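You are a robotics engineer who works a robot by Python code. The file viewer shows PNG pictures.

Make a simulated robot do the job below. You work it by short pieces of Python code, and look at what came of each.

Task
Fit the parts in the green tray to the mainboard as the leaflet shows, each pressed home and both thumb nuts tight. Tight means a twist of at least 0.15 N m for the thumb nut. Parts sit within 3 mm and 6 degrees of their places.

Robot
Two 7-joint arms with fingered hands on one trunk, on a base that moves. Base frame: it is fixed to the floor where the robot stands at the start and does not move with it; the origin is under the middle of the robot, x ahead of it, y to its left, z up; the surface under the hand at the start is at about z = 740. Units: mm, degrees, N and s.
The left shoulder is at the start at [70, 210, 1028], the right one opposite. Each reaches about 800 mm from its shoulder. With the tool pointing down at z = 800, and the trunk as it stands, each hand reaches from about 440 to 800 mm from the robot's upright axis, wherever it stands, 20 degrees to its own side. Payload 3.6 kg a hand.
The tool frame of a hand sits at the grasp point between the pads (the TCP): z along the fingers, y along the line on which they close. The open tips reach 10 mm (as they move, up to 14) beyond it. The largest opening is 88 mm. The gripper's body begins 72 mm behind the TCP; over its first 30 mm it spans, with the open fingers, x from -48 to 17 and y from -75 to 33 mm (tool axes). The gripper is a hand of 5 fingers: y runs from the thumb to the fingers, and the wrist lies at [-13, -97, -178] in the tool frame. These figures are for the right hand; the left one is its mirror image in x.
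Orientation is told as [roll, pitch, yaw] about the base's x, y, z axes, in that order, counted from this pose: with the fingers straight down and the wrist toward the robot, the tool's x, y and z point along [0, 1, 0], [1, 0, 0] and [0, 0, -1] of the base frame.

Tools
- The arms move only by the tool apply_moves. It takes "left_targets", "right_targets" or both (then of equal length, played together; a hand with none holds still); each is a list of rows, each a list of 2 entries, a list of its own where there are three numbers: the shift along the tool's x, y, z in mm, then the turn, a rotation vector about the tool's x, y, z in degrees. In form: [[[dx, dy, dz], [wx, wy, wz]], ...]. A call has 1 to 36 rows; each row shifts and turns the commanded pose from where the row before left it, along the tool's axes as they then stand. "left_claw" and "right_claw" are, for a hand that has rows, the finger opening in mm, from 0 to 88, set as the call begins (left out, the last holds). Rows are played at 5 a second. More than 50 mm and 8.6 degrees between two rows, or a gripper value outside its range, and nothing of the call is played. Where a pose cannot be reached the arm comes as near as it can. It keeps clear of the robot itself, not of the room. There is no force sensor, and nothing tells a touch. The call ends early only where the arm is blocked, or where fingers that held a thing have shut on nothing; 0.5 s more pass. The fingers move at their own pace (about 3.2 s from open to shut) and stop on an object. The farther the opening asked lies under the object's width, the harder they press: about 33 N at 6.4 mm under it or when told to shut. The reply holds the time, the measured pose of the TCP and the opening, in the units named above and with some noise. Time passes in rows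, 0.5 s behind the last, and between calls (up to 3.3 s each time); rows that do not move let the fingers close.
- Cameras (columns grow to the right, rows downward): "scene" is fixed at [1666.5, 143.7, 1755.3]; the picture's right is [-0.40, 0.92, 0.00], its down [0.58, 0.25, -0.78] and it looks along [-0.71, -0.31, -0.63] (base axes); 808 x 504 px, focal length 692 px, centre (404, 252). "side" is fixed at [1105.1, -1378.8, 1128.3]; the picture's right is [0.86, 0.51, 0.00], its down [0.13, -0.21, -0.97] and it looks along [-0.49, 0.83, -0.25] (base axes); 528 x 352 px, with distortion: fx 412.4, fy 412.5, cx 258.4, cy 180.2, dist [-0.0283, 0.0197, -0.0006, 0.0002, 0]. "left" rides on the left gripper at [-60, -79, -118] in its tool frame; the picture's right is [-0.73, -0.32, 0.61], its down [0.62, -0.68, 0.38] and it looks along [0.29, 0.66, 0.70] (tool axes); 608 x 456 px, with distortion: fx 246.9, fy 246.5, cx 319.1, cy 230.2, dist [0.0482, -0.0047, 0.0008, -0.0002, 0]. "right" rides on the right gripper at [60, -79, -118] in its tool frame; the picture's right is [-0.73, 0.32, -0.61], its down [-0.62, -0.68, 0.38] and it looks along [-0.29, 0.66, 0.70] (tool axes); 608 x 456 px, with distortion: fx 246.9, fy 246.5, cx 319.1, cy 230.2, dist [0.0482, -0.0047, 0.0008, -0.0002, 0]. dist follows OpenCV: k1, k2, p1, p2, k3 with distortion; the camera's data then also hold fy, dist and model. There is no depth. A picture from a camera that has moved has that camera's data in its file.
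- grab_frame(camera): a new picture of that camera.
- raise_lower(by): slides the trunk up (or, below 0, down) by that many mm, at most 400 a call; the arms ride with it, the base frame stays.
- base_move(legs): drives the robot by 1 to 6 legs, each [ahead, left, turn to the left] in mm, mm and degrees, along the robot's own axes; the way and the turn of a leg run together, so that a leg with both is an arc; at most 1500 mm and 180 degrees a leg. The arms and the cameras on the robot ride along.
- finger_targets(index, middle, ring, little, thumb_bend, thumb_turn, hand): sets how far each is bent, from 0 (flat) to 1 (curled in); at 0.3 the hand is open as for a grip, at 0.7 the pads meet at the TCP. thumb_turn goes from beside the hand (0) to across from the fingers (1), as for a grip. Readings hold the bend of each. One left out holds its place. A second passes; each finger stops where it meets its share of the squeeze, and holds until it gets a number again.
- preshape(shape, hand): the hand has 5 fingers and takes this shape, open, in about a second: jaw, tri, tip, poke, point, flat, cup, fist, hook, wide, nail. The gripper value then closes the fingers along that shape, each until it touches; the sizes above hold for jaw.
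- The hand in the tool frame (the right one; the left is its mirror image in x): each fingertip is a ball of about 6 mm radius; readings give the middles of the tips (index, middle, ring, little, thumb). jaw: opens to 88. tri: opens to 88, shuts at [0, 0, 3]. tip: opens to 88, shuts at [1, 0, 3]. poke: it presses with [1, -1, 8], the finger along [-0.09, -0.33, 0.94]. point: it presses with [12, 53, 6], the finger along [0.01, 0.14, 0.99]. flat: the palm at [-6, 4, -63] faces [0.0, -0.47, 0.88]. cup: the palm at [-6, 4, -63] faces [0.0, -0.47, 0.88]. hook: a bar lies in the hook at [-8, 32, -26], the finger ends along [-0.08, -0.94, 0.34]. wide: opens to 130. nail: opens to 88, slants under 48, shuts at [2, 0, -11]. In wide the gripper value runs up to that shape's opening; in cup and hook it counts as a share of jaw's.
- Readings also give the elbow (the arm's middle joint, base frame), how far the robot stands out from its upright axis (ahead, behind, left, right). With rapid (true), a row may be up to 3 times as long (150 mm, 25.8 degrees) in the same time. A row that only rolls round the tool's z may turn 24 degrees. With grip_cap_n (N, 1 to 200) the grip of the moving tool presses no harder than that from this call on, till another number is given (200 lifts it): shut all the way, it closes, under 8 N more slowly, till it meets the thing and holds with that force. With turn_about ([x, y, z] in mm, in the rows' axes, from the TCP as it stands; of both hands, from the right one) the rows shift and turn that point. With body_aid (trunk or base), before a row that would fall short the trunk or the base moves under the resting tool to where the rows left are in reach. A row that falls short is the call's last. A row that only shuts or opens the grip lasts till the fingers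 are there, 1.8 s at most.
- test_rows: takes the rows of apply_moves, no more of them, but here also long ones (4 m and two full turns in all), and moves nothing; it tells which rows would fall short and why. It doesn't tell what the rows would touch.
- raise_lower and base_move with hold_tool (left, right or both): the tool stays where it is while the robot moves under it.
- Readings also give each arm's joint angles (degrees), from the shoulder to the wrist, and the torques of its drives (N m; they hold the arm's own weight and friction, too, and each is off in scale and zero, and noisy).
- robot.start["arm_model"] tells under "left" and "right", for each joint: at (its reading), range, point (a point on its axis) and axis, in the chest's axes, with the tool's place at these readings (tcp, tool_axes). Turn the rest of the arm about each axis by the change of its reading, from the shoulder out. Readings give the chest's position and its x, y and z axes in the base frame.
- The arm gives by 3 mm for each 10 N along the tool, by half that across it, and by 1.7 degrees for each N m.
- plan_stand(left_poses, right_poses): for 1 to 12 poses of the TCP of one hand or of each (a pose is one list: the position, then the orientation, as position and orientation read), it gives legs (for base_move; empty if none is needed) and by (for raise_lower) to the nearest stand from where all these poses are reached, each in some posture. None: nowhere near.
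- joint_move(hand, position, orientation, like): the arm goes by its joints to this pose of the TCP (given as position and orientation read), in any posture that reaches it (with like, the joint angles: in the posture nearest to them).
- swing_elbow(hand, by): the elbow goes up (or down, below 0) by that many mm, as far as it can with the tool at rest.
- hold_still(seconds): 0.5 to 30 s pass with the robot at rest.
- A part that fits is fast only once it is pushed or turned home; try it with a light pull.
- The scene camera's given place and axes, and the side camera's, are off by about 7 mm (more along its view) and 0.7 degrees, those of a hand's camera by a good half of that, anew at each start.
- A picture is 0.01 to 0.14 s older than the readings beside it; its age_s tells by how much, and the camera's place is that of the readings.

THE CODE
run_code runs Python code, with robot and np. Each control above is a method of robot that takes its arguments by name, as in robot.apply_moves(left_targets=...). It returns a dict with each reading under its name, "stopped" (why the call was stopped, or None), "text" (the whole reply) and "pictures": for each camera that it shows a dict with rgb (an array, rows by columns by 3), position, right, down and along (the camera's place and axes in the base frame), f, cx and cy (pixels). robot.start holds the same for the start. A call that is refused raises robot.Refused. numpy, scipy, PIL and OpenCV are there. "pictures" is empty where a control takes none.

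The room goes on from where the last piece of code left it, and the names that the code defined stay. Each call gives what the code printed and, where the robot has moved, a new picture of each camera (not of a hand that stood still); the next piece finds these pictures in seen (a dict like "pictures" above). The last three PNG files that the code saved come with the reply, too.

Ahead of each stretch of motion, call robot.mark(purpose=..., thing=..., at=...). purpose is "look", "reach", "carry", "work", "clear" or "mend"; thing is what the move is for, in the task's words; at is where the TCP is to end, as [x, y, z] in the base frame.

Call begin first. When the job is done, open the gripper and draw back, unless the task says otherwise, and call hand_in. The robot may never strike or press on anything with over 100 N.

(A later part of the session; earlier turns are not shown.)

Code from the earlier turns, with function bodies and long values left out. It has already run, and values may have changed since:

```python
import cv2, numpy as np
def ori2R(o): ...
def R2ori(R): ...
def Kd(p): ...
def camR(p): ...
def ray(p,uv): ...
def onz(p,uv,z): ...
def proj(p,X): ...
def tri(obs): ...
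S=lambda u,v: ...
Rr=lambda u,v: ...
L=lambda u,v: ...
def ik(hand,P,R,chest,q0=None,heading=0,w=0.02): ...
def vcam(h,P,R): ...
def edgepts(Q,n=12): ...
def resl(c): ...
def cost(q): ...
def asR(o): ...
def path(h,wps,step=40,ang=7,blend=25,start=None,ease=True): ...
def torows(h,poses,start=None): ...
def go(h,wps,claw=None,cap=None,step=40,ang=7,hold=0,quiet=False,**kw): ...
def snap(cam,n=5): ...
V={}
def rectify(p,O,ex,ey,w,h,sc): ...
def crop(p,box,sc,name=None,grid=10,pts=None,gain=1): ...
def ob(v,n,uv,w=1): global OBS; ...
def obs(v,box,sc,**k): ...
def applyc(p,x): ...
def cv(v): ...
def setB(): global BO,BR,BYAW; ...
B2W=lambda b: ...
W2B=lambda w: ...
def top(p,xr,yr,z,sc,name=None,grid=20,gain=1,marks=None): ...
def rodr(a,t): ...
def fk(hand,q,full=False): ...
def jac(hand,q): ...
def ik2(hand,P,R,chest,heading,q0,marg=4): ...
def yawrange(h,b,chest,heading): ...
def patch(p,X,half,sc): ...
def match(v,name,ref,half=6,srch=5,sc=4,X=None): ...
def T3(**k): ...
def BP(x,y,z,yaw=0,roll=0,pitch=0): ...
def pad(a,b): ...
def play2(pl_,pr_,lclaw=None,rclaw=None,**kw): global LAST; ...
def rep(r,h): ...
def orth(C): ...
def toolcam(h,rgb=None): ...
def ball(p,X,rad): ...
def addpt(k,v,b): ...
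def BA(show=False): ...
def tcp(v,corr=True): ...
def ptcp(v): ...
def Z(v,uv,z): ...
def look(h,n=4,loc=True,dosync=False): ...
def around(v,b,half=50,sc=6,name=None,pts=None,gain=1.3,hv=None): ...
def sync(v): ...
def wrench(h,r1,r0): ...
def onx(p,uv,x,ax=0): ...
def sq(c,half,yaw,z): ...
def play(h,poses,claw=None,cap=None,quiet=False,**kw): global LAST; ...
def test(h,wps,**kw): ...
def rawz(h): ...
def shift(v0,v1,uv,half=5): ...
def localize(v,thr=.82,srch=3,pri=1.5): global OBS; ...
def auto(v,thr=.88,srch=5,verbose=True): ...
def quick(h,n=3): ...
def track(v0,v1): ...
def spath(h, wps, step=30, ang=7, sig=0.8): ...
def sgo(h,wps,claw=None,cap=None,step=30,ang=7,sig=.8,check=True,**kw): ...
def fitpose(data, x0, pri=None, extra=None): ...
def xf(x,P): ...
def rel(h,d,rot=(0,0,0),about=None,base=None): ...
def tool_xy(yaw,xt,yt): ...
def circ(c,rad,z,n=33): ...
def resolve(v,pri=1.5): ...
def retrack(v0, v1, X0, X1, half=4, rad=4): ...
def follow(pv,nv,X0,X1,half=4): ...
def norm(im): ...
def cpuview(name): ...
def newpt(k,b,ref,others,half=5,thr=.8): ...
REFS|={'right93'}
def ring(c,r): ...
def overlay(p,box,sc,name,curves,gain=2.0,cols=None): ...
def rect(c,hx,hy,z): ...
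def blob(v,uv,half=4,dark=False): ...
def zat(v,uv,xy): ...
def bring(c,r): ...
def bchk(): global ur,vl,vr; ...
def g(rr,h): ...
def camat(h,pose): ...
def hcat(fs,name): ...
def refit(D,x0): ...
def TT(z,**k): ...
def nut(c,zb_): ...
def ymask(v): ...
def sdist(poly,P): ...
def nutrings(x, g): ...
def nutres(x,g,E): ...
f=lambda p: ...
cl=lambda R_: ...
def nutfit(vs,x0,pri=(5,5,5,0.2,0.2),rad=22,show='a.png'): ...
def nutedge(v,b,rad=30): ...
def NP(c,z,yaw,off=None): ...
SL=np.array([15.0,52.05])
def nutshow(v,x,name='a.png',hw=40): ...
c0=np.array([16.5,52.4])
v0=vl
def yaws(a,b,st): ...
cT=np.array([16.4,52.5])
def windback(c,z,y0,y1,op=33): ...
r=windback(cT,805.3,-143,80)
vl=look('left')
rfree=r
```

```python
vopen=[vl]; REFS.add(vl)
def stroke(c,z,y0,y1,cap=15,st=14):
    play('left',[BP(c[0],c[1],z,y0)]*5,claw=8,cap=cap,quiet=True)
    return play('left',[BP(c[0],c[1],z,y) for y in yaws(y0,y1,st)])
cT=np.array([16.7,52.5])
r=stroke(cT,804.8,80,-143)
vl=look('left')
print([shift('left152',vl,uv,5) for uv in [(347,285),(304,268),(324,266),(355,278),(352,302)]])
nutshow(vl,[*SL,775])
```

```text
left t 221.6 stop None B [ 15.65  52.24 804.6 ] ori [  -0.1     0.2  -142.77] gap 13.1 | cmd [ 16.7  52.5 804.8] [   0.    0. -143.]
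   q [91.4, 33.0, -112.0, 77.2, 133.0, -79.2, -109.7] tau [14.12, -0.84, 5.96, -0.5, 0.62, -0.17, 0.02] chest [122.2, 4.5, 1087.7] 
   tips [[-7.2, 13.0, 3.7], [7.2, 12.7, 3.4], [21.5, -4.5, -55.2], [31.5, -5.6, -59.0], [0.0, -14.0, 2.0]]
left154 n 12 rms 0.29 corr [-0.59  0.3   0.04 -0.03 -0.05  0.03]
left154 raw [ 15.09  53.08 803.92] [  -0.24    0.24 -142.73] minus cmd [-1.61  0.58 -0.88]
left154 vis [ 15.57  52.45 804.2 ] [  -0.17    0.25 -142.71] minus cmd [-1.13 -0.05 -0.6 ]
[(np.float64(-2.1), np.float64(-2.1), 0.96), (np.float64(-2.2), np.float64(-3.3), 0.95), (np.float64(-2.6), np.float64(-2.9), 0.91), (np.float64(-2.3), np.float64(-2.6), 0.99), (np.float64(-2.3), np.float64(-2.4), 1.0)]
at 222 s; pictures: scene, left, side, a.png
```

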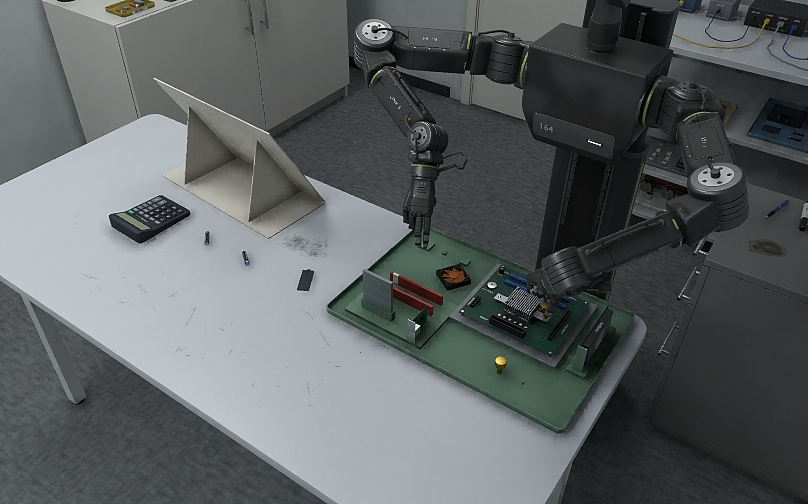

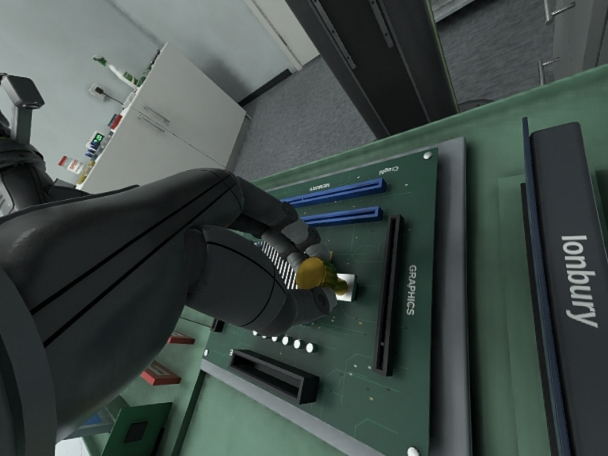

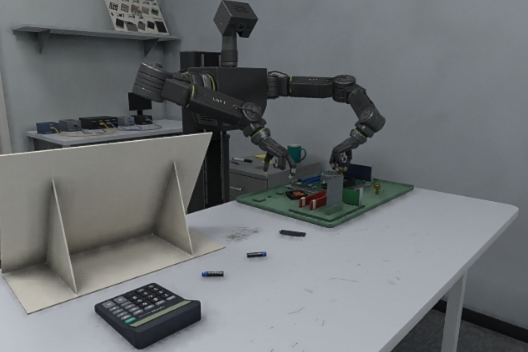

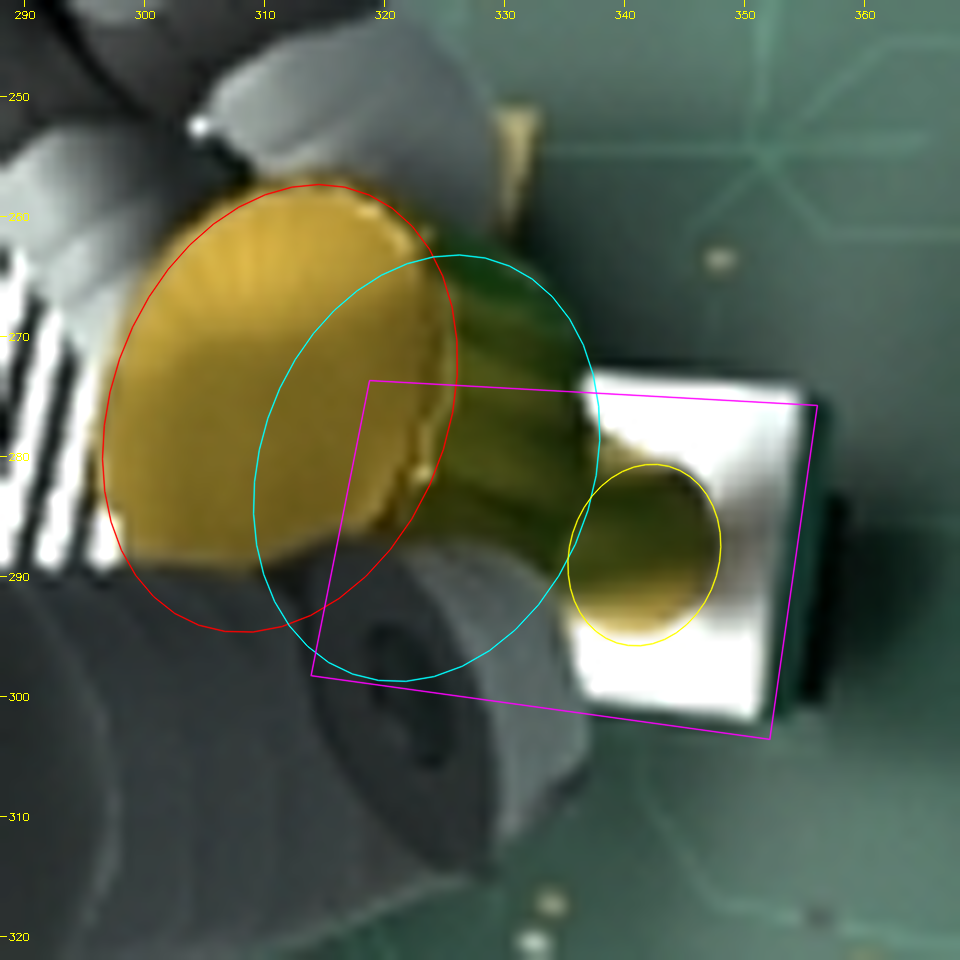

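```python
vend=[vl]
r=windback(cT,804.5,-143,80)
vl=look('left'); vopen.append(vl)
def dz(v0,v1,c,z0):
    out=[]
    for h,rr_,angs in [(33,10.9,(60,100,140,180,220,260,300,340,20)),(0,5,(250,290,330))]:
        for a in angs:
            b=np.array([c[0]+rr_*np.cos(np.radians(a)),c[1]+rr_*np.sin(np.radians(a)),z0+h])
            uv=proj(cv(v0),B2W(b)); s=shift(v0,v1,uv,6)
            out.append((round(zat(v1,uv+s[:2],b[:2])[0]-b[2],2),s[2]))
    return [(float(a),b) for a,b in out]
def topfit(v,c,z0):
    # radial edge search round the top face's far half
    g=V[v]['rgb'].astype(np.float32); cc=cv(v); cam=W2B(cc['position']); a0=np.arctan2(c[1]-cam[1],c[0]-cam[0])
    Y=g[...,0]+0.3*g[...,1]-1.3*g[...,2]
    from scipy.ndimage import map_coordinates as mc
    best=[]
    for z in np.arange(z0-3,z0+3,0.05):
        A=a0+np.radians(np.linspace(-70,70,29))
        pt=lambda r_: proj(cc,np.array([B2W(np.array([c[0]+r_*np.cos(a),c[1]+r_*np.sin(a),z+33])) for a in A]))
        i,o=pt(10.1),pt(11.7)
        best.append(((mc(Y,[i[:,1],i[:,0]],order=1)-mc(Y,[o[:,1],o[:,0]],order=1)).mean(),z))
    b=np.array(best); w=np.clip(b[:,0]-0.8*b[:,0].max(),0,None); return round(float((w*b[:,1]).sum()/w.sum()),2)
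print(dz(vopen[0],vl,SL,776.3))
print([topfit(v,SL,776) for v in ['left148']+vopen],[topfit(v,SL,776) for v in ['left150','left151','left152']+vend])
nutshow(vl,[*SL,776])
```

```text
left t 227.4 stop None B [ 14.09  51.9  804.7 ] ori [ 0.2  -0.3  80.13] gap 31.8 | cmd [ 16.7  52.5 804.5] [ 0.  0. 80.]
   q [110.8, 10.6, -136.7, 100.5, 92.9, -81.2, 161.4] tau [12.77, 0.53, 4.27, -2.33, -0.23, -0.52, 0.02] chest [122.5, 2.5, 1088.7] 
   tips [[-7.3, 22.4, 4.3], [7.4, 21.5, 2.3], [20.8, -6.7, -45.8], [30.4, -6.9, -52.0], [-0.4, -22.1, 3.1]]
left155 n 10 rms 0.28 corr [-0.32 -0.07  0.16 -0.01  0.05  0.05]
left155 raw [ 14.55  51.55 803.89] [ 0.26 -0.23 80.13] minus cmd [-2.15 -0.95 -0.61]
left155 vis [ 14.41  51.76 803.93] [ 0.26 -0.18 80.09] minus cmd [-2.29 -0.74 -0.57]
[(-0.67, 0.96), (-0.6, 0.96), (-0.27, 0.98), (-0.48, 0.96), (-0.65, 0.97), (-0.57, 0.87), (-0.41, 0.95), (-0.28, 0.94), (-0.33, 0.95), (-1.0, 0.9), (-0.76, 0.86), (-0.22, 0.98)]
[777.56, 776.29, 775.88] [775.98, 775.98, 775.99, 775.56]
at 227 s; pictures: scene, left, side, a.png
```

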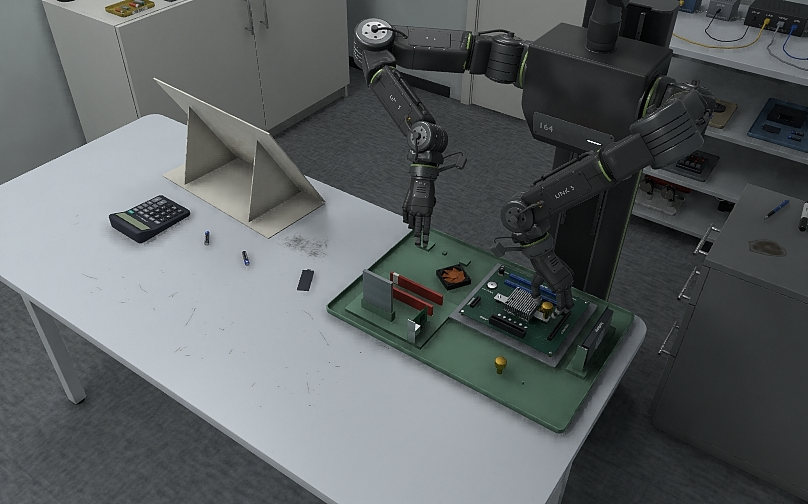

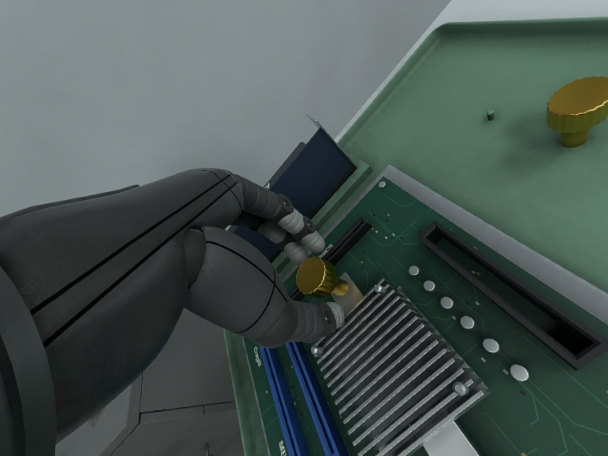

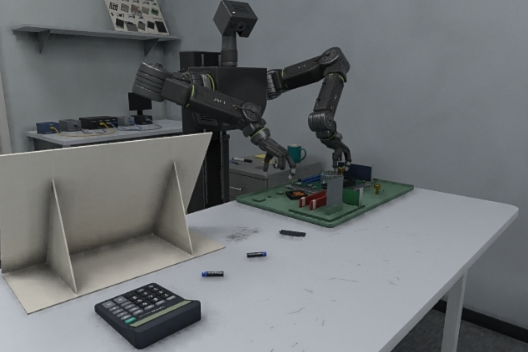

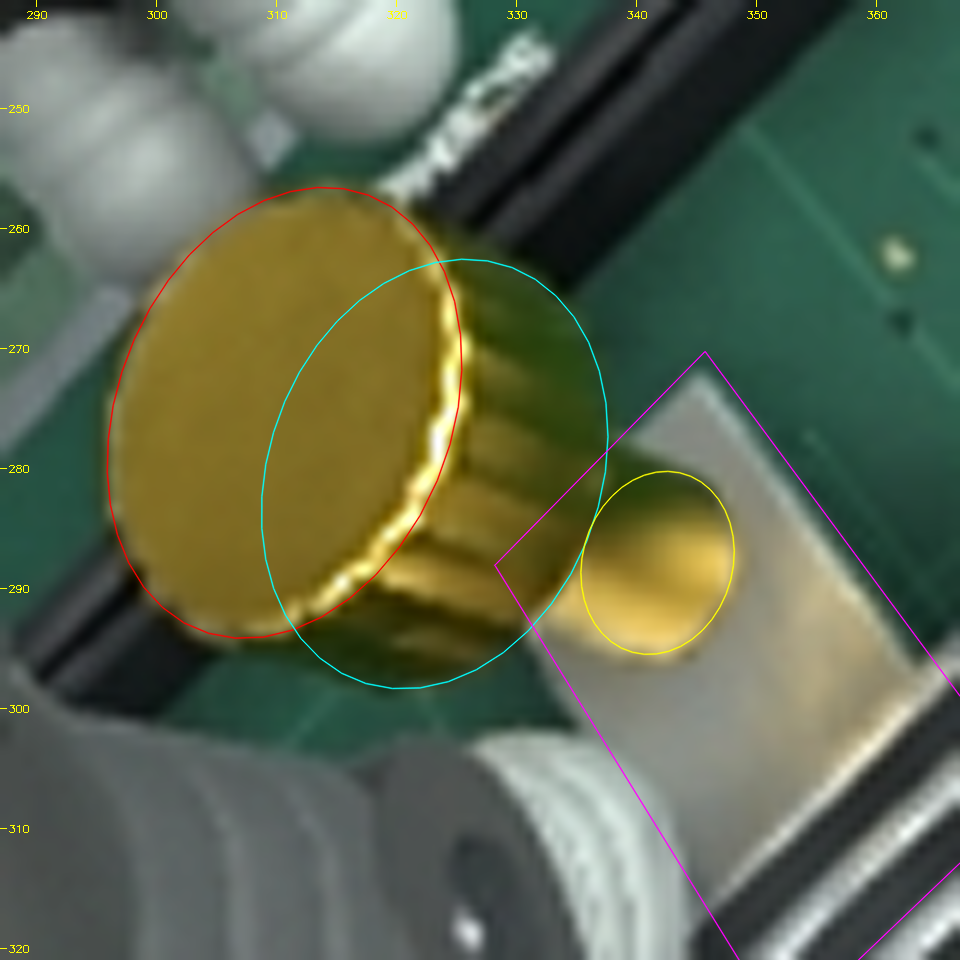

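```python
REND=[]
def endchk(c,z0):
    global vl
    vl=look('left'); vend.append(vl); REND.append(r)
    h=topfit(vl,c,z0); print('   >>> height',h); return h
hs=[775.56]
for i in range(3):
    if i>0: r=windback(cT,804.8,-143,80)
    r=stroke(cT,804.8,80,-143)
    h=endchk(SL,775); hs.append(h)
    if hs[-2]-h<0.3 or h<774.0: break
print(hs)
nutshow(vl,[*SL,hs[-1]])
```

```text
left t 233.1 stop None B [ 15.31  52.38 803.2 ] ori [  -0.1    -0.1  -142.87] gap 13.9 | cmd [ 16.7  52.5 804.8] [   0.    0. -143.]
   q [91.2, 32.9, -112.1, 76.9, 133.2, -79.3, -110.2] tau [14.98, -0.93, 6.77, -0.32, 0.96, -0.31, -0.01] chest [123.4, 4.1, 1088.6] 
   tips [[-8.5, 12.9, 3.3], [8.1, 12.9, 2.7], [21.2, -3.0, -55.4], [31.1, -4.8, -58.4], [0.9, -13.7, 2.3]]
left156 n 12 rms 0.31 corr [-0.51 -0.24  0.41 -0.05 -0.08 -0.04]
left156 raw [ 15.97  53.43 803.17] [  -0.12   -0.07 -142.91] minus cmd [-0.73  0.93 -1.63]
left156 vis [ 15.86  52.64 803.37] [  -0.07   -0.1  -142.82] minus cmd [-0.84  0.14 -1.43]
   >>> height 775.04
left t 238.3 stop None B [ 14.89  51.98 805.6 ] ori [-0.1  -0.1  80.03] gap 33.4 | cmd [ 16.7  52.5 804.8] [ 0.  0. 80.]
   q [110.8, 11.1, -136.4, 100.8, 92.3, -81.5, 161.6] tau [13.55, 1.3, 4.5, -1.8, -0.2, -0.36, 0.04] chest [122.2, 2.4, 1088.5] 
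   tips [[-6.6, 22.0, 3.5], [7.2, 21.6, 2.5], [20.9, -5.1, -47.9], [30.6, -7.6, -52.2], [-0.1, -22.8, 2.7]]
left t 244.2 stop None B [ 14.61  52.32 805.1 ] ori [  -0.2     0.2  -142.97] gap 14.5 | cmd [ 16.7  52.5 804.8] [   0.    0. -143.]
   q [92.0, 32.8, -112.8, 77.3, 133.5, -79.1, -110.0] tau [14.31, -0.54, 7.05, -0.93, 0.47, 0.25, -0.07] chest [122.0, 4.4, 1086.1] 
   tips [[-6.8, 12.7, 3.4], [6.9, 12.7, 3.1], [21.1, -3.9, -55.5], [30.3, -5.5, -59.1], [-0.1, -13.3, 1.7]]
left157 n 12 rms 0.3 corr [ 0.18  0.98 -0.95 -0.1  -0.04 -0.04]
left157 raw [ 13.74  51.86 803.87] [  -0.21    0.15 -143.01] minus cmd [-2.96 -0.64 -0.93]
left157 vis [ 15.21  52.46 804.03] [  -0.18    0.2  -142.91] minus cmd [-1.49 -0.04 -0.77]
   >>> height 774.48
left t 249.1 stop None B [ 14.34  52.16 804.7 ] ori [ 0.   -0.3  80.03] gap 32.4 | cmd [ 16.7  52.5 804.8] [ 0.  0. 80.]
   q [110.9, 10.8, -136.8, 100.8, 92.6, -81.1, 161.6] tau [13.68, 0.29, 4.54, -2.35, -0.22, -0.45, 0.03] chest [122.1, 4.1, 1088.8] 
   tips [[-6.3, 22.6, 3.8], [6.3, 21.6, 3.0], [21.3, -6.7, -47.4], [31.3, -7.4, -51.7], [0.8, -23.0, 3.2]]
left t 255.1 stop None B [ 15.27  52.57 804.4 ] ori [   0.      0.2  -142.87] gap 15.0 | cmd [ 16.7  52.5 804.8] [   0.    0. -143.]
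   q [91.4, 32.8, -112.4, 76.9, 133.4, -79.1, -110.4] tau [14.53, 0.31, 5.76, -1.38, 0.25, -0.15, 0.0] chest [122.1, 4.2, 1088.9] 
   tips [[-7.0, 12.6, 3.1], [8.4, 13.3, 2.9], [21.1, -4.4, -54.9], [30.9, -4.2, -59.4], [0.2, -13.2, 1.9]]
left158 n 12 rms 0.31 corr [-0.65  0.65  1.14 -0.09 -0.11  0.01]
left158 raw [ 15.34  54.19 804.58] [  -0.11    0.08 -142.87] minus cmd [-1.36  1.69 -0.22]
left158 vis [ 15.94  52.7  804.04] [   0.      0.08 -142.78] minus cmd [-0.76  0.2  -0.76]
   >>> height 774.14
[775.56, 775.04, 774.48, 774.14]
at 255 s; pictures: scene, left, side, a.png
```

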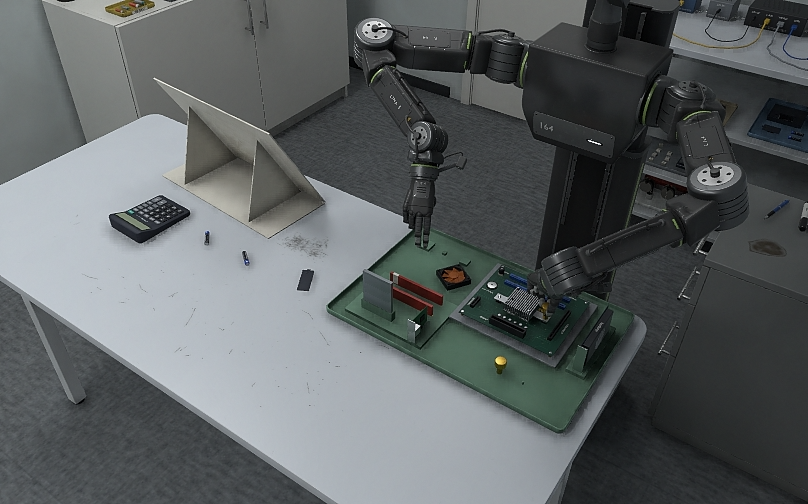

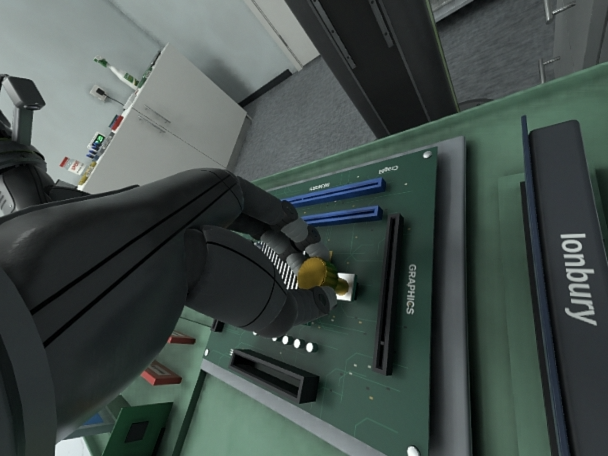

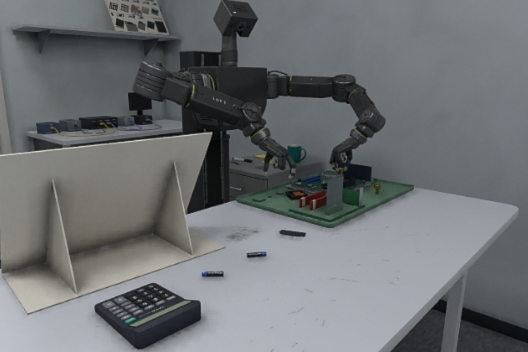

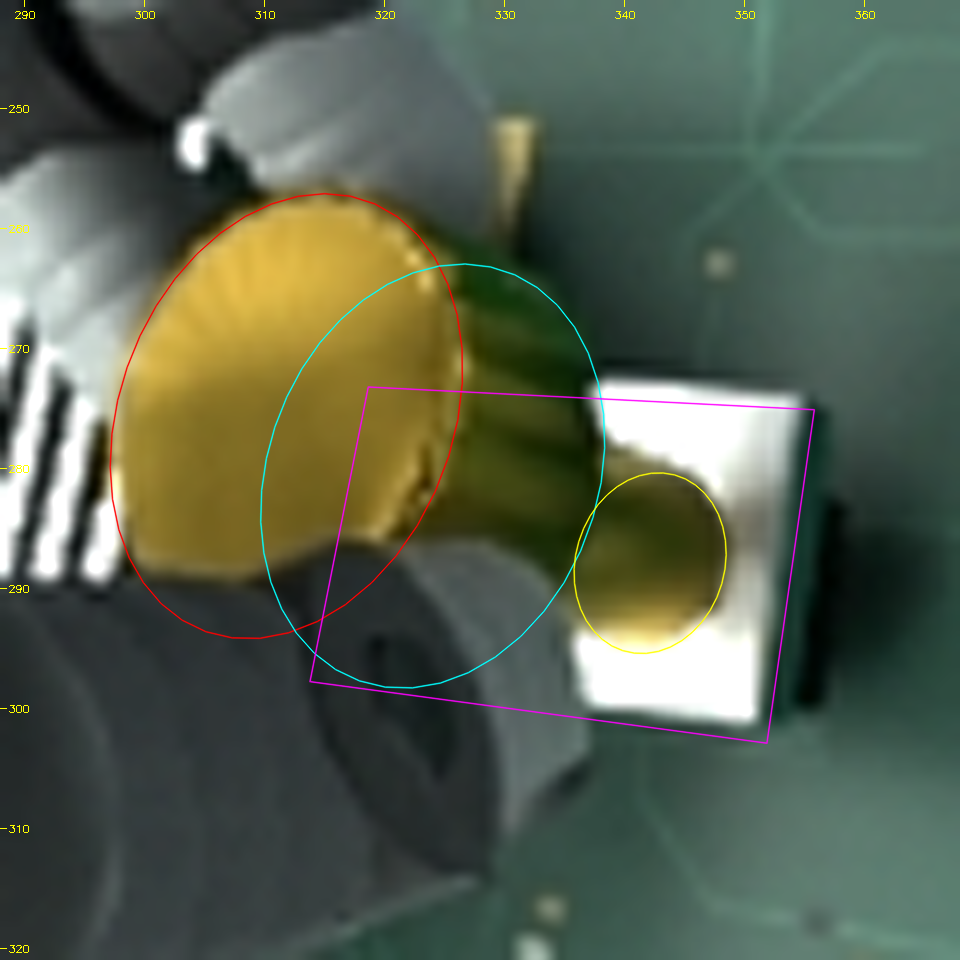

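```python
r=windback(cT,804.8,-143,80)
r=play('left',[BP(*cT,804.8,80)]*5,claw=8,cap=18)
vg=quick('left'); rg=r
FP=[(322,299),(334,305),(318,250),(311,233),(295,260)]
def avg(h,n=12):
    rs=[robot.grab_frame(camera=h) for _ in range(n)]
    k=[k for k in (h+'_fingertips',h+'_joint torques',h+'_orientation') if k in rs[0]]
    return {a:np.mean([q[a] for q in rs],0) for a in k}
def fing(v0,v1): return [tuple(float(a) for a in shift(v0,v1,uv,6)) for uv in FP]
y=80; seq=[vg]
for y1 in (25,-30,-85,-143):
    r=play('left',[BP(*cT,804.8,a) for a in yaws(y,y1,12)]); y=y1
    vl=look('left'); seq.append(vl); print(fing(vg,vl), topfit(vl,SL,774))
    t=np.array(r['left_fingertips']); tw=(t[0,0]+t[1,0])/2-t[4,0]; print('twist',tw)
    if abs(tw)>2.5 or abs(r['left_joint torques'][6])>0.2: break
for i,v in enumerate(seq): crop(V[v],(280,225,360,325),5,'t%d.jpg'%i,gain=1.6)
hcat(['t%d.jpg'%i for i in range(len(seq))][-4:],'a.png')
```

```text
left t 260.0 stop None B [ 14.79  51.95 805.9 ] ori [ 0.1  -0.2  80.23] gap 32.6 | cmd [ 16.7  52.5 804.8] [ 0.  0. 80.]
   q [110.9, 10.9, -136.5, 100.5, 92.8, -81.4, 161.3] tau [12.76, 0.38, 4.66, -2.34, -0.21, -0.53, 0.03] chest [121.8, 3.4, 1087.9] 
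   tips [[-8.0, 21.9, 3.2], [6.6, 21.7, 4.8], [20.7, -6.7, -45.8], [30.7, -7.2, -51.8], [-0.1, -23.5, 2.1]]
left t 261.6 stop None B [ 15.29  50.12 804.6 ] ori [ 0.1  -0.2  80.23] gap 16.5 | cmd [ 16.7  52.5 804.8] [ 0.  0. 80.]
   q [110.8, 10.8, -136.5, 100.5, 92.8, -81.4, 161.3] tau [13.56, 1.48, 4.25, -2.29, -0.32, -0.8, 0.03] chest [121.5, 2.2, 1087.6] 
   tips [[-7.8, 13.2, 3.4], [7.7, 14.3, 2.7], [20.8, -6.6, -52.7], [31.1, -4.8, -56.7], [-0.7, -13.4, 2.0]]
left t 263.3 stop None B [ 13.87  51.04 805.2 ] ori [ 0.7  -0.2  24.83] gap 15.7 | cmd [ 16.7  52.5 804.8] [ 0.  0. 25.]
   q [113.7, 24.2, -139.0, 120.6, 54.0, -67.5, 132.5] tau [12.57, 0.88, 4.74, -1.75, -0.56, -0.79, -0.06] chest [121.3, 2.5, 1087.5] 
   tips [[-8.3, 12.1, 2.7], [8.1, 13.3, 3.2], [22.3, -4.2, -55.5], [30.5, -4.9, -59.0], [-0.3, -13.3, 2.1]]
left160 n 15 rms 0.18 corr [ 0.18  0.23 -0.82  0.    0.06  0.08]
left160 raw [ 14.59  52.32 804.02] [ 0.54 -0.25 24.77] minus cmd [-2.11 -0.18 -0.78]
left160 vis [ 14.    51.7  804.32] [ 0.55 -0.19 24.69] minus cmd [-2.7  -0.8  -0.48]
[(0.1, -1.9, 0.9), (0.2, -2.4, 0.8), (0.8, -0.2, 0.95), (0.7, -0.2, 0.97), (0.6, 0.3, 0.88)] 773.97
twist 0.19999999999999946
left t 265.1 stop None B [ 13.66  52.43 803.3 ] ori [  0.1    0.   -29.97] gap 15.6 | cmd [ 16.7  52.5 804.8] [  0.   0. -30.]
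   q [102.6, 50.5, -125.6, 121.0, 46.1, -40.0, 63.8] tau [12.14, 0.79, 7.37, -2.9, -1.05, 0.0, -0.09] chest [121.7, 3.7, 1084.2] 
   tips [[-8.3, 12.1, 2.7], [8.1, 13.3, 3.2], [22.3, -4.2, -55.5], [30.5, -4.9, -59.0], [0.2, -13.6, 1.8]]
left161 n 13 rms 0.18 corr [-0.39 -0.45  0.26  0.01 -0.02  0.08]
left161 raw [ 13.32  52.62 803.85] [  0.09  -0.04 -29.93] minus cmd [-3.38  0.12 -0.95]
left161 vis [ 13.95  52.4  804.15] [  0.15  -0.04 -29.98] minus cmd [-2.75 -0.1  -0.65]
[(-1.7, -3.6, 0.88), (-1.2, -2.1, 0.72), (0.9, -0.2, 0.84), (-0.3, -1.8, 0.73), (0.7, -0.3, 0.48)] 773.57
twist -0.30000000000000054
left t 266.8 stop None B [ 13.06  53.32 804.7 ] ori [  0.1    0.2  -85.27] gap 15.6 | cmd [ 16.7  52.5 804.8] [  0.   0. -85.]
   q [90.7, 51.1, -109.6, 101.1, 115.9, -43.4, -51.0] tau [12.22, -0.63, 7.78, -1.18, 0.13, 1.0, -0.08] chest [121.6, 4.2, 1085.3] 
   tips [[-8.3, 12.1, 2.7], [8.1, 13.3, 3.2], [22.3, -4.2, -55.5], [30.5, -4.9, -59.0], [-0.5, -12.6, 2.3]]
left162 n 16 rms 0.24 corr [-0.61 -0.03  0.28 -0.03  0.04 -0.06]
left162 raw [ 13.85  53.97 803.98] [  0.22   0.19 -85.29] minus cmd [-2.85  1.47 -0.82]
left162 vis [ 14.32  53.72 804.06] [  0.17   0.22 -85.24] minus cmd [-2.38  1.22 -0.74]
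[(-2.1, -4.0, 0.86), (4.0, -4.0, 0.4), (0.4, -0.4, 0.63), (0.0, 1.1, 0.77), (4.0, 4.0, 0.25)] 773.51
twist 0.39999999999999947
left t 268.5 stop None B [ 13.86  53.39 804.5 ] ori [  -0.4     0.1  -143.07] gap 15.7 | cmd [ 16.7  52.5 804.8] [   0.    0. -143.]
   q [90.3, 33.0, -110.9, 76.6, 132.1, -80.0, -109.8] tau [15.74, -0.74, 6.95, -0.99, 0.75, -0.08, 0.04] chest [122.9, 3.7, 1090.2] 
   tips [[-6.2, 12.9, 3.1], [8.2, 13.4, 3.0], [22.3, -4.2, -55.5], [30.5, -4.9, -59.0], [0.7, -13.1, 1.5]]
left163 n 12 rms 0.28 corr [-0.11 -0.13 -0.4  -0.04 -0.03 -0.05]
left163 raw [ 15.35  53.43 803.56] [  -0.29    0.03 -143.07] minus cmd [-1.35  0.93 -1.24]
left163 vis [ 15.51  53.56 803.96] [  -0.29    0.02 -142.99] minus cmd [-1.19  1.06 -0.84]
[(-1.0, 0.1, 0.85), (-1.5, 1.3, 0.47), (-4.0, 2.6, 0.14), (-0.8, 0.1, 0.9), (-4.0, 1.9, 0.47)] 773.5
twist 0.2999999999999996
at 269 s; pictures: scene, side, a.png
```

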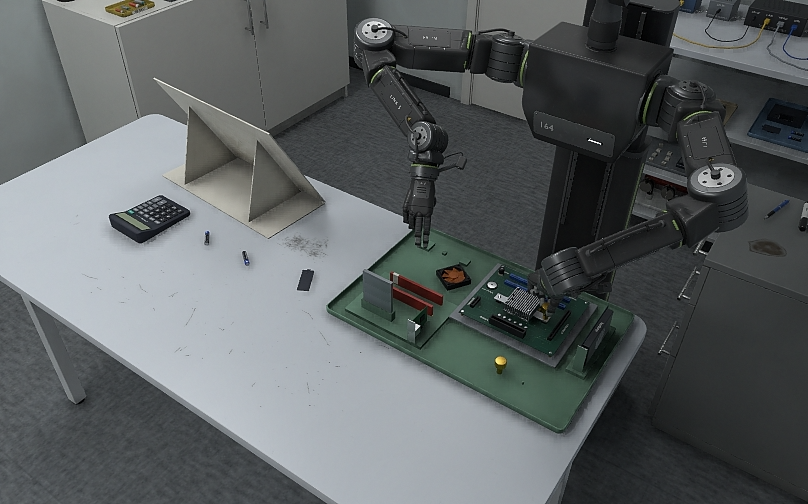

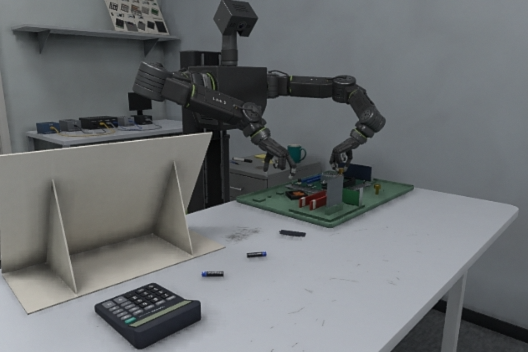

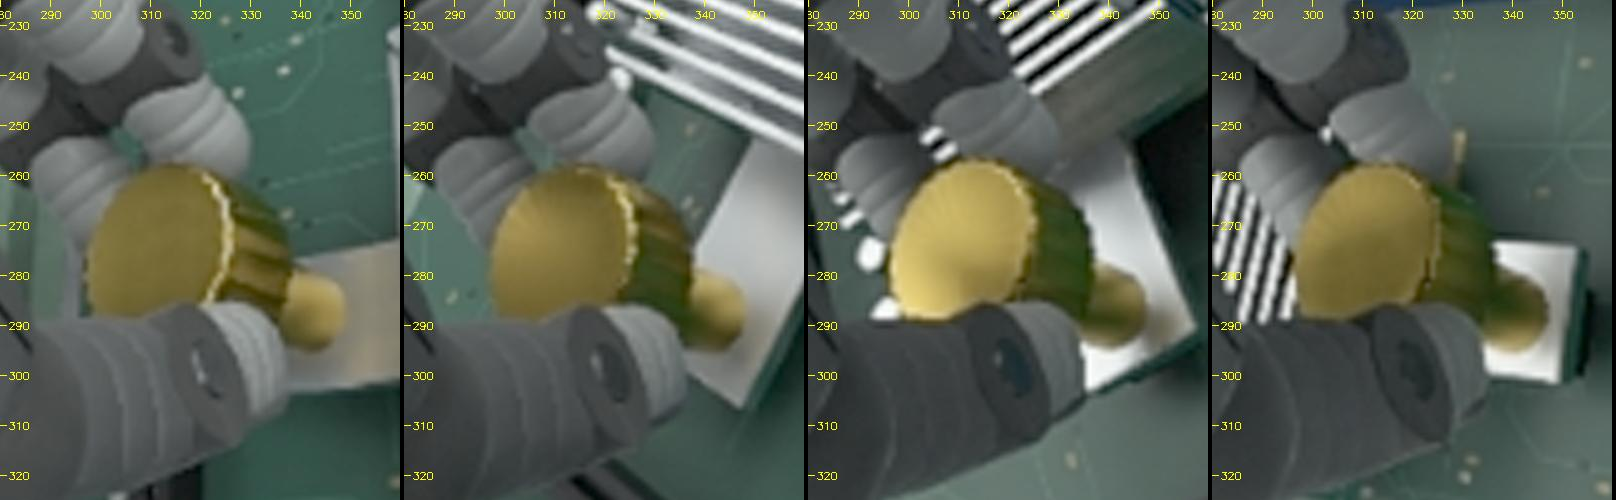

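```python
r=windback(cT,804.8,-143,80)
r=play('left',[BP(*cT,804.8,80)]*5,claw=8,cap=18)
vg=look('left'); rg=r; print(topfit(vg,SL,774), avg('left',6))
y=80; seq=[vg]
for y1 in (40,0):
    r=play('left',[BP(*cT,804.8,a) for a in yaws(y,y1,12)]); y=y1
    vl=look('left'); seq.append(vl); print(topfit(vl,SL,774))
    t=np.array(r['left_fingertips']); tw=(t[0,0]+t[1,0])/2-t[4,0]; print('twist',tw)
    if abs(tw)>2.5 or abs(r['left_joint torques'][6])>0.2: break
def showseq(seq):
    for i,v in enumerate(seq): crop(V[v],(285,240,355,320),7,'t%d.jpg'%i,gain=1.6)
    hcat(['t%d.jpg'%i for i in range(len(seq))][-4:],'a.png')
showseq(seq)
```

```text
left t 273.4 stop None B [ 15.32  51.87 805.2 ] ori [ 0.1  -0.4  79.93] gap 34.2 | cmd [ 16.7  52.5 804.8] [ 0.  0. 80.]
   q [111.2, 10.7, -136.8, 100.8, 92.9, -81.1, 161.3] tau [12.76, 0.6, 4.26, -2.28, -0.24, -0.52, 0.03] chest [122.1, 1.9, 1086.8] 
   tips [[-7.2, 21.8, 3.3], [7.0, 23.0, 3.3], [20.7, -5.6, -47.3], [31.3, -7.7, -52.5], [1.3, -23.0, 2.1]]
left t 275.2 stop None B [ 15.58  51.62 805.  ] ori [ 0.2  -0.5  79.83] gap 14.8 | cmd [ 16.7  52.5 804.8] [ 0.  0. 80.]
   q [111.2, 10.5, -136.9, 100.7, 92.9, -81.2, 161.3] tau [13.21, 0.95, 4.15, -2.06, -0.21, -0.67, 0.05] chest [122.2, 1.7, 1086.8] 
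   tips [[-7.1, 11.8, 3.4], [9.1, 12.3, 3.3], [20.6, -5.4, -53.2], [31.2, -5.9, -57.1], [0.2, -14.0, 2.2]]
left164 n 11 rms 0.31 corr [-0.45 -0.1   0.01 -0.04  0.05  0.03]
left164 raw [ 14.71  51.51 804.43] [ 0.18 -0.54 79.86] minus cmd [-1.99 -0.99 -0.37]
left164 vis [ 14.49  51.66 804.65] [ 0.18 -0.47 79.84] minus cmd [-2.21 -0.84 -0.15]
773.71 {}
left t 276.8 stop None B [ 15.55  52.22 804.9 ] ori [ 0.2  -0.3  40.03] gap 13.6 | cmd [ 16.7  52.5 804.8] [ 0.  0. 40.]
   q [116.5, 15.7, -142.2, 116.4, 66.6, -67.9, 144.4] tau [11.94, 0.67, 4.38, -1.68, -0.37, 0.02, 0.01] chest [121.6, 2.4, 1086.7] 
   tips [[-7.1, 11.8, 3.4], [7.5, 12.3, 3.6], [21.3, -3.3, -55.0], [30.8, -4.6, -58.8], [1.2, -14.8, 2.7]]
left165 n 20 rms 0.26 corr [-0.34  0.93  0.21 -0.02  0.02 -0.08]
left165 raw [ 15.33  52.2  804.94] [ 0.25 -0.35 39.87] minus cmd [-1.37 -0.3   0.14]
left165 vis [ 14.43  52.55 804.58] [ 0.19 -0.34 39.94] minus cmd [-2.27  0.05 -0.22]
773.46
twist -0.9999999999999998
left t 278.4 stop None B [ 15.33  52.28 804.8 ] ori [ 0.5   0.1  -0.07] gap 14.9 | cmd [ 16.7  52.5 804.8] [ 0.  0. -0.]
   q [107.7, 39.1, -132.2, 123.7, 40.8, -59.8, 105.2] tau [11.38, 0.16, 5.66, -0.73, -0.55, -0.25, -0.03] chest [122.0, 2.3, 1086.4] 
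   tips [[-7.1, 11.8, 3.4], [7.1, 12.9, 2.8], [21.3, -3.3, -55.0], [30.8, -4.6, -58.8], [0.9, -14.0, 2.3]]
left166 n 13 rms 0.15 corr [-0.26 -0.27 -0.25  0.02  0.01  0.  ]
left166 raw [ 14.35  52.79 804.11] [ 0.56  0.06 -0.05] minus cmd [-2.35  0.29 -0.69]
left166 vis [ 14.48  52.68 804.54] [ 0.54  0.06 -0.07] minus cmd [-2.22  0.18 -0.26]
773.18
twist -0.9
at 278 s; pictures: scene, left, side, a.png
```

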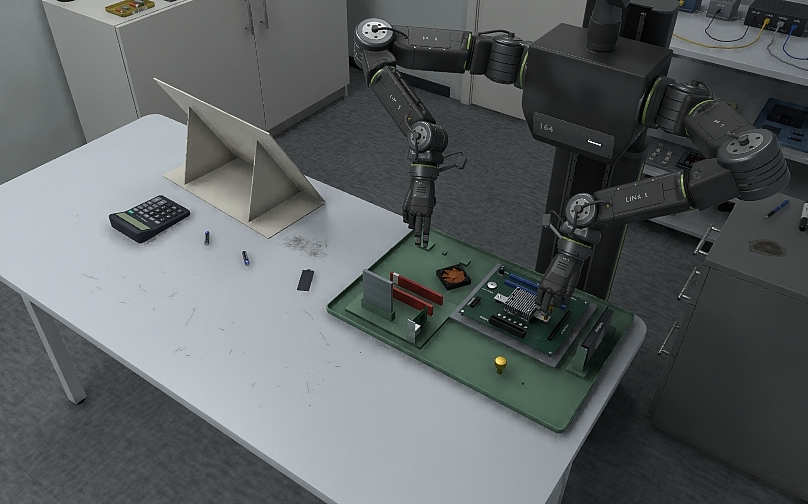

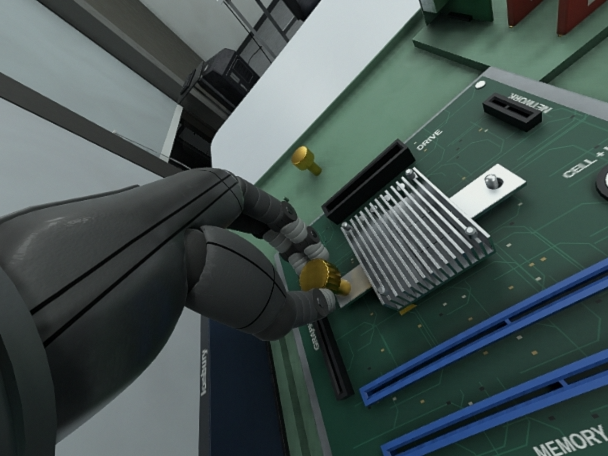

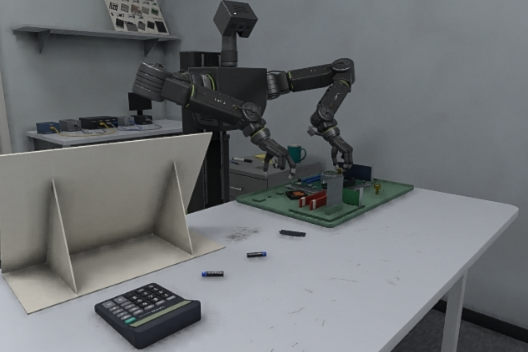

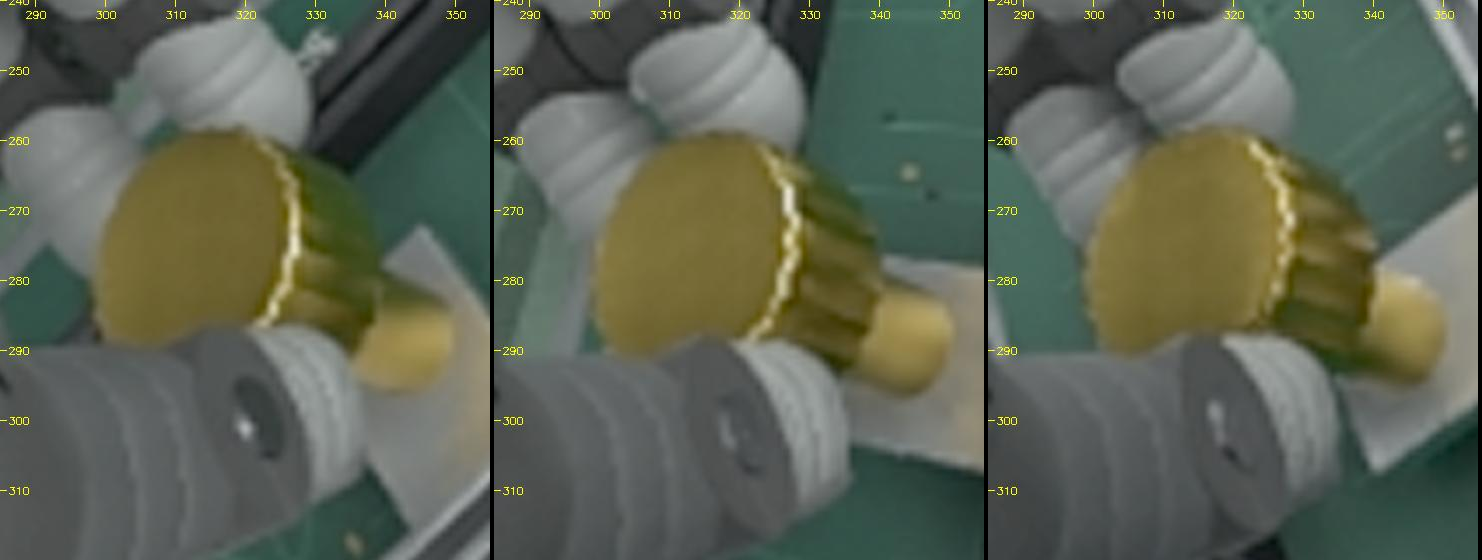

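```python
for y1 in (-45,-95,-143):
    r=play('left',[BP(*cT,804.8,a) for a in yaws(y,y1,12)]); y=y1
    vl=look('left'); seq.append(vl); print(topfit(vl,SL,773))
    t=np.array(r['left_fingertips']); tw=(t[0,0]+t[1,0])/2-t[4,0]; print('twist',tw)
    if abs(tw)>2.5 or abs(r['left_joint torques'][6])>0.2: break
showseq(seq)
```

```text
left t 280.0 stop None B [ 15.53  52.32 804.7 ] ori [  0.3    0.2  -44.97] gap 14.9 | cmd [ 16.7  52.5 804.8] [  0.   0. -45.]
   q [101.1, 52.4, -123.9, 116.9, 61.7, -31.4, 35.1] tau [11.13, -0.06, 6.39, 0.27, -0.16, 0.33, 0.06] chest [123.0, 4.3, 1088.3] 
   tips [[-7.1, 11.8, 3.4], [7.1, 12.9, 2.8], [21.3, -3.3, -55.0], [30.8, -4.6, -58.8], [0.9, -14.0, 2.3]]
left167 n 15 rms 0.22 corr [ 0.59  0.4  -0.56 -0.05 -0.03  0.06]
left167 raw [ 15.74  52.28 804.69] [  0.27   0.22 -44.98] minus cmd [-0.96 -0.22 -0.11]
left167 vis [ 14.97  52.79 804.6 ] [  0.35   0.25 -44.97] minus cmd [-1.73  0.29 -0.2 ]
773.12
twist -0.9
left t 281.8 stop None B [ 15.75  52.27 805.  ] ori [ -0.2    0.   -94.87] gap 13.9 | cmd [ 16.7  52.5 804.8] [  0.   0. -95.]
   q [88.6, 48.9, -107.1, 96.3, 121.7, -50.2, -64.0] tau [10.93, 0.22, 5.94, 0.98, 0.62, -1.0, 0.1] chest [123.0, 2.4, 1091.5] 
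   tips [[-6.5, 13.0, 3.0], [7.7, 11.7, 2.9], [21.3, -3.3, -55.0], [30.8, -4.6, -58.8], [-1.6, -13.9, 2.4]]
left168 n 17 rms 0.26 corr [-0.02  0.79  1.29 -0.07  0.02  0.05]
left168 raw [ 14.63  52.8  806.11] [ -0.29  -0.15 -95.04] minus cmd [-2.07  0.3   1.31]
left168 vis [ 15.58  52.57 804.85] [ -0.24  -0.07 -95.04] minus cmd [-1.12  0.07  0.05]
773.0
twist 2.2
left t 283.3 stop None B [ 14.97  51.59 805.5 ] ori [   0.      0.   -142.57] gap 13.4 | cmd [ 16.7  52.5 804.8] [   0.    0. -143.]
   q [90.5, 33.3, -110.4, 77.3, 132.0, -79.7, -109.1] tau [13.7, 0.64, 5.43, -0.41, 0.22, -1.13, -0.02] chest [122.9, 3.0, 1088.0] 
   tips [[-6.7, 13.5, 2.4], [7.8, 11.4, 3.2], [21.3, -3.3, -55.0], [30.8, -4.6, -58.8], [-4.4, -13.9, 1.9]]
left169 n 12 rms 0.31 corr [-0.01 -0.01  1.24 -0.09 -0.1  -0.04]
left169 raw [ 15.97  51.61 805.52] [  -0.07   -0.07 -142.8 ] minus cmd [-0.73 -0.89  0.72]
left169 vis [ 15.81  50.64 804.75] [   0.     -0.07 -142.68] minus cmd [-0.89 -1.86 -0.05]
773.11
twist 4.95
at 283 s; pictures: scene, left, side, a.png
```

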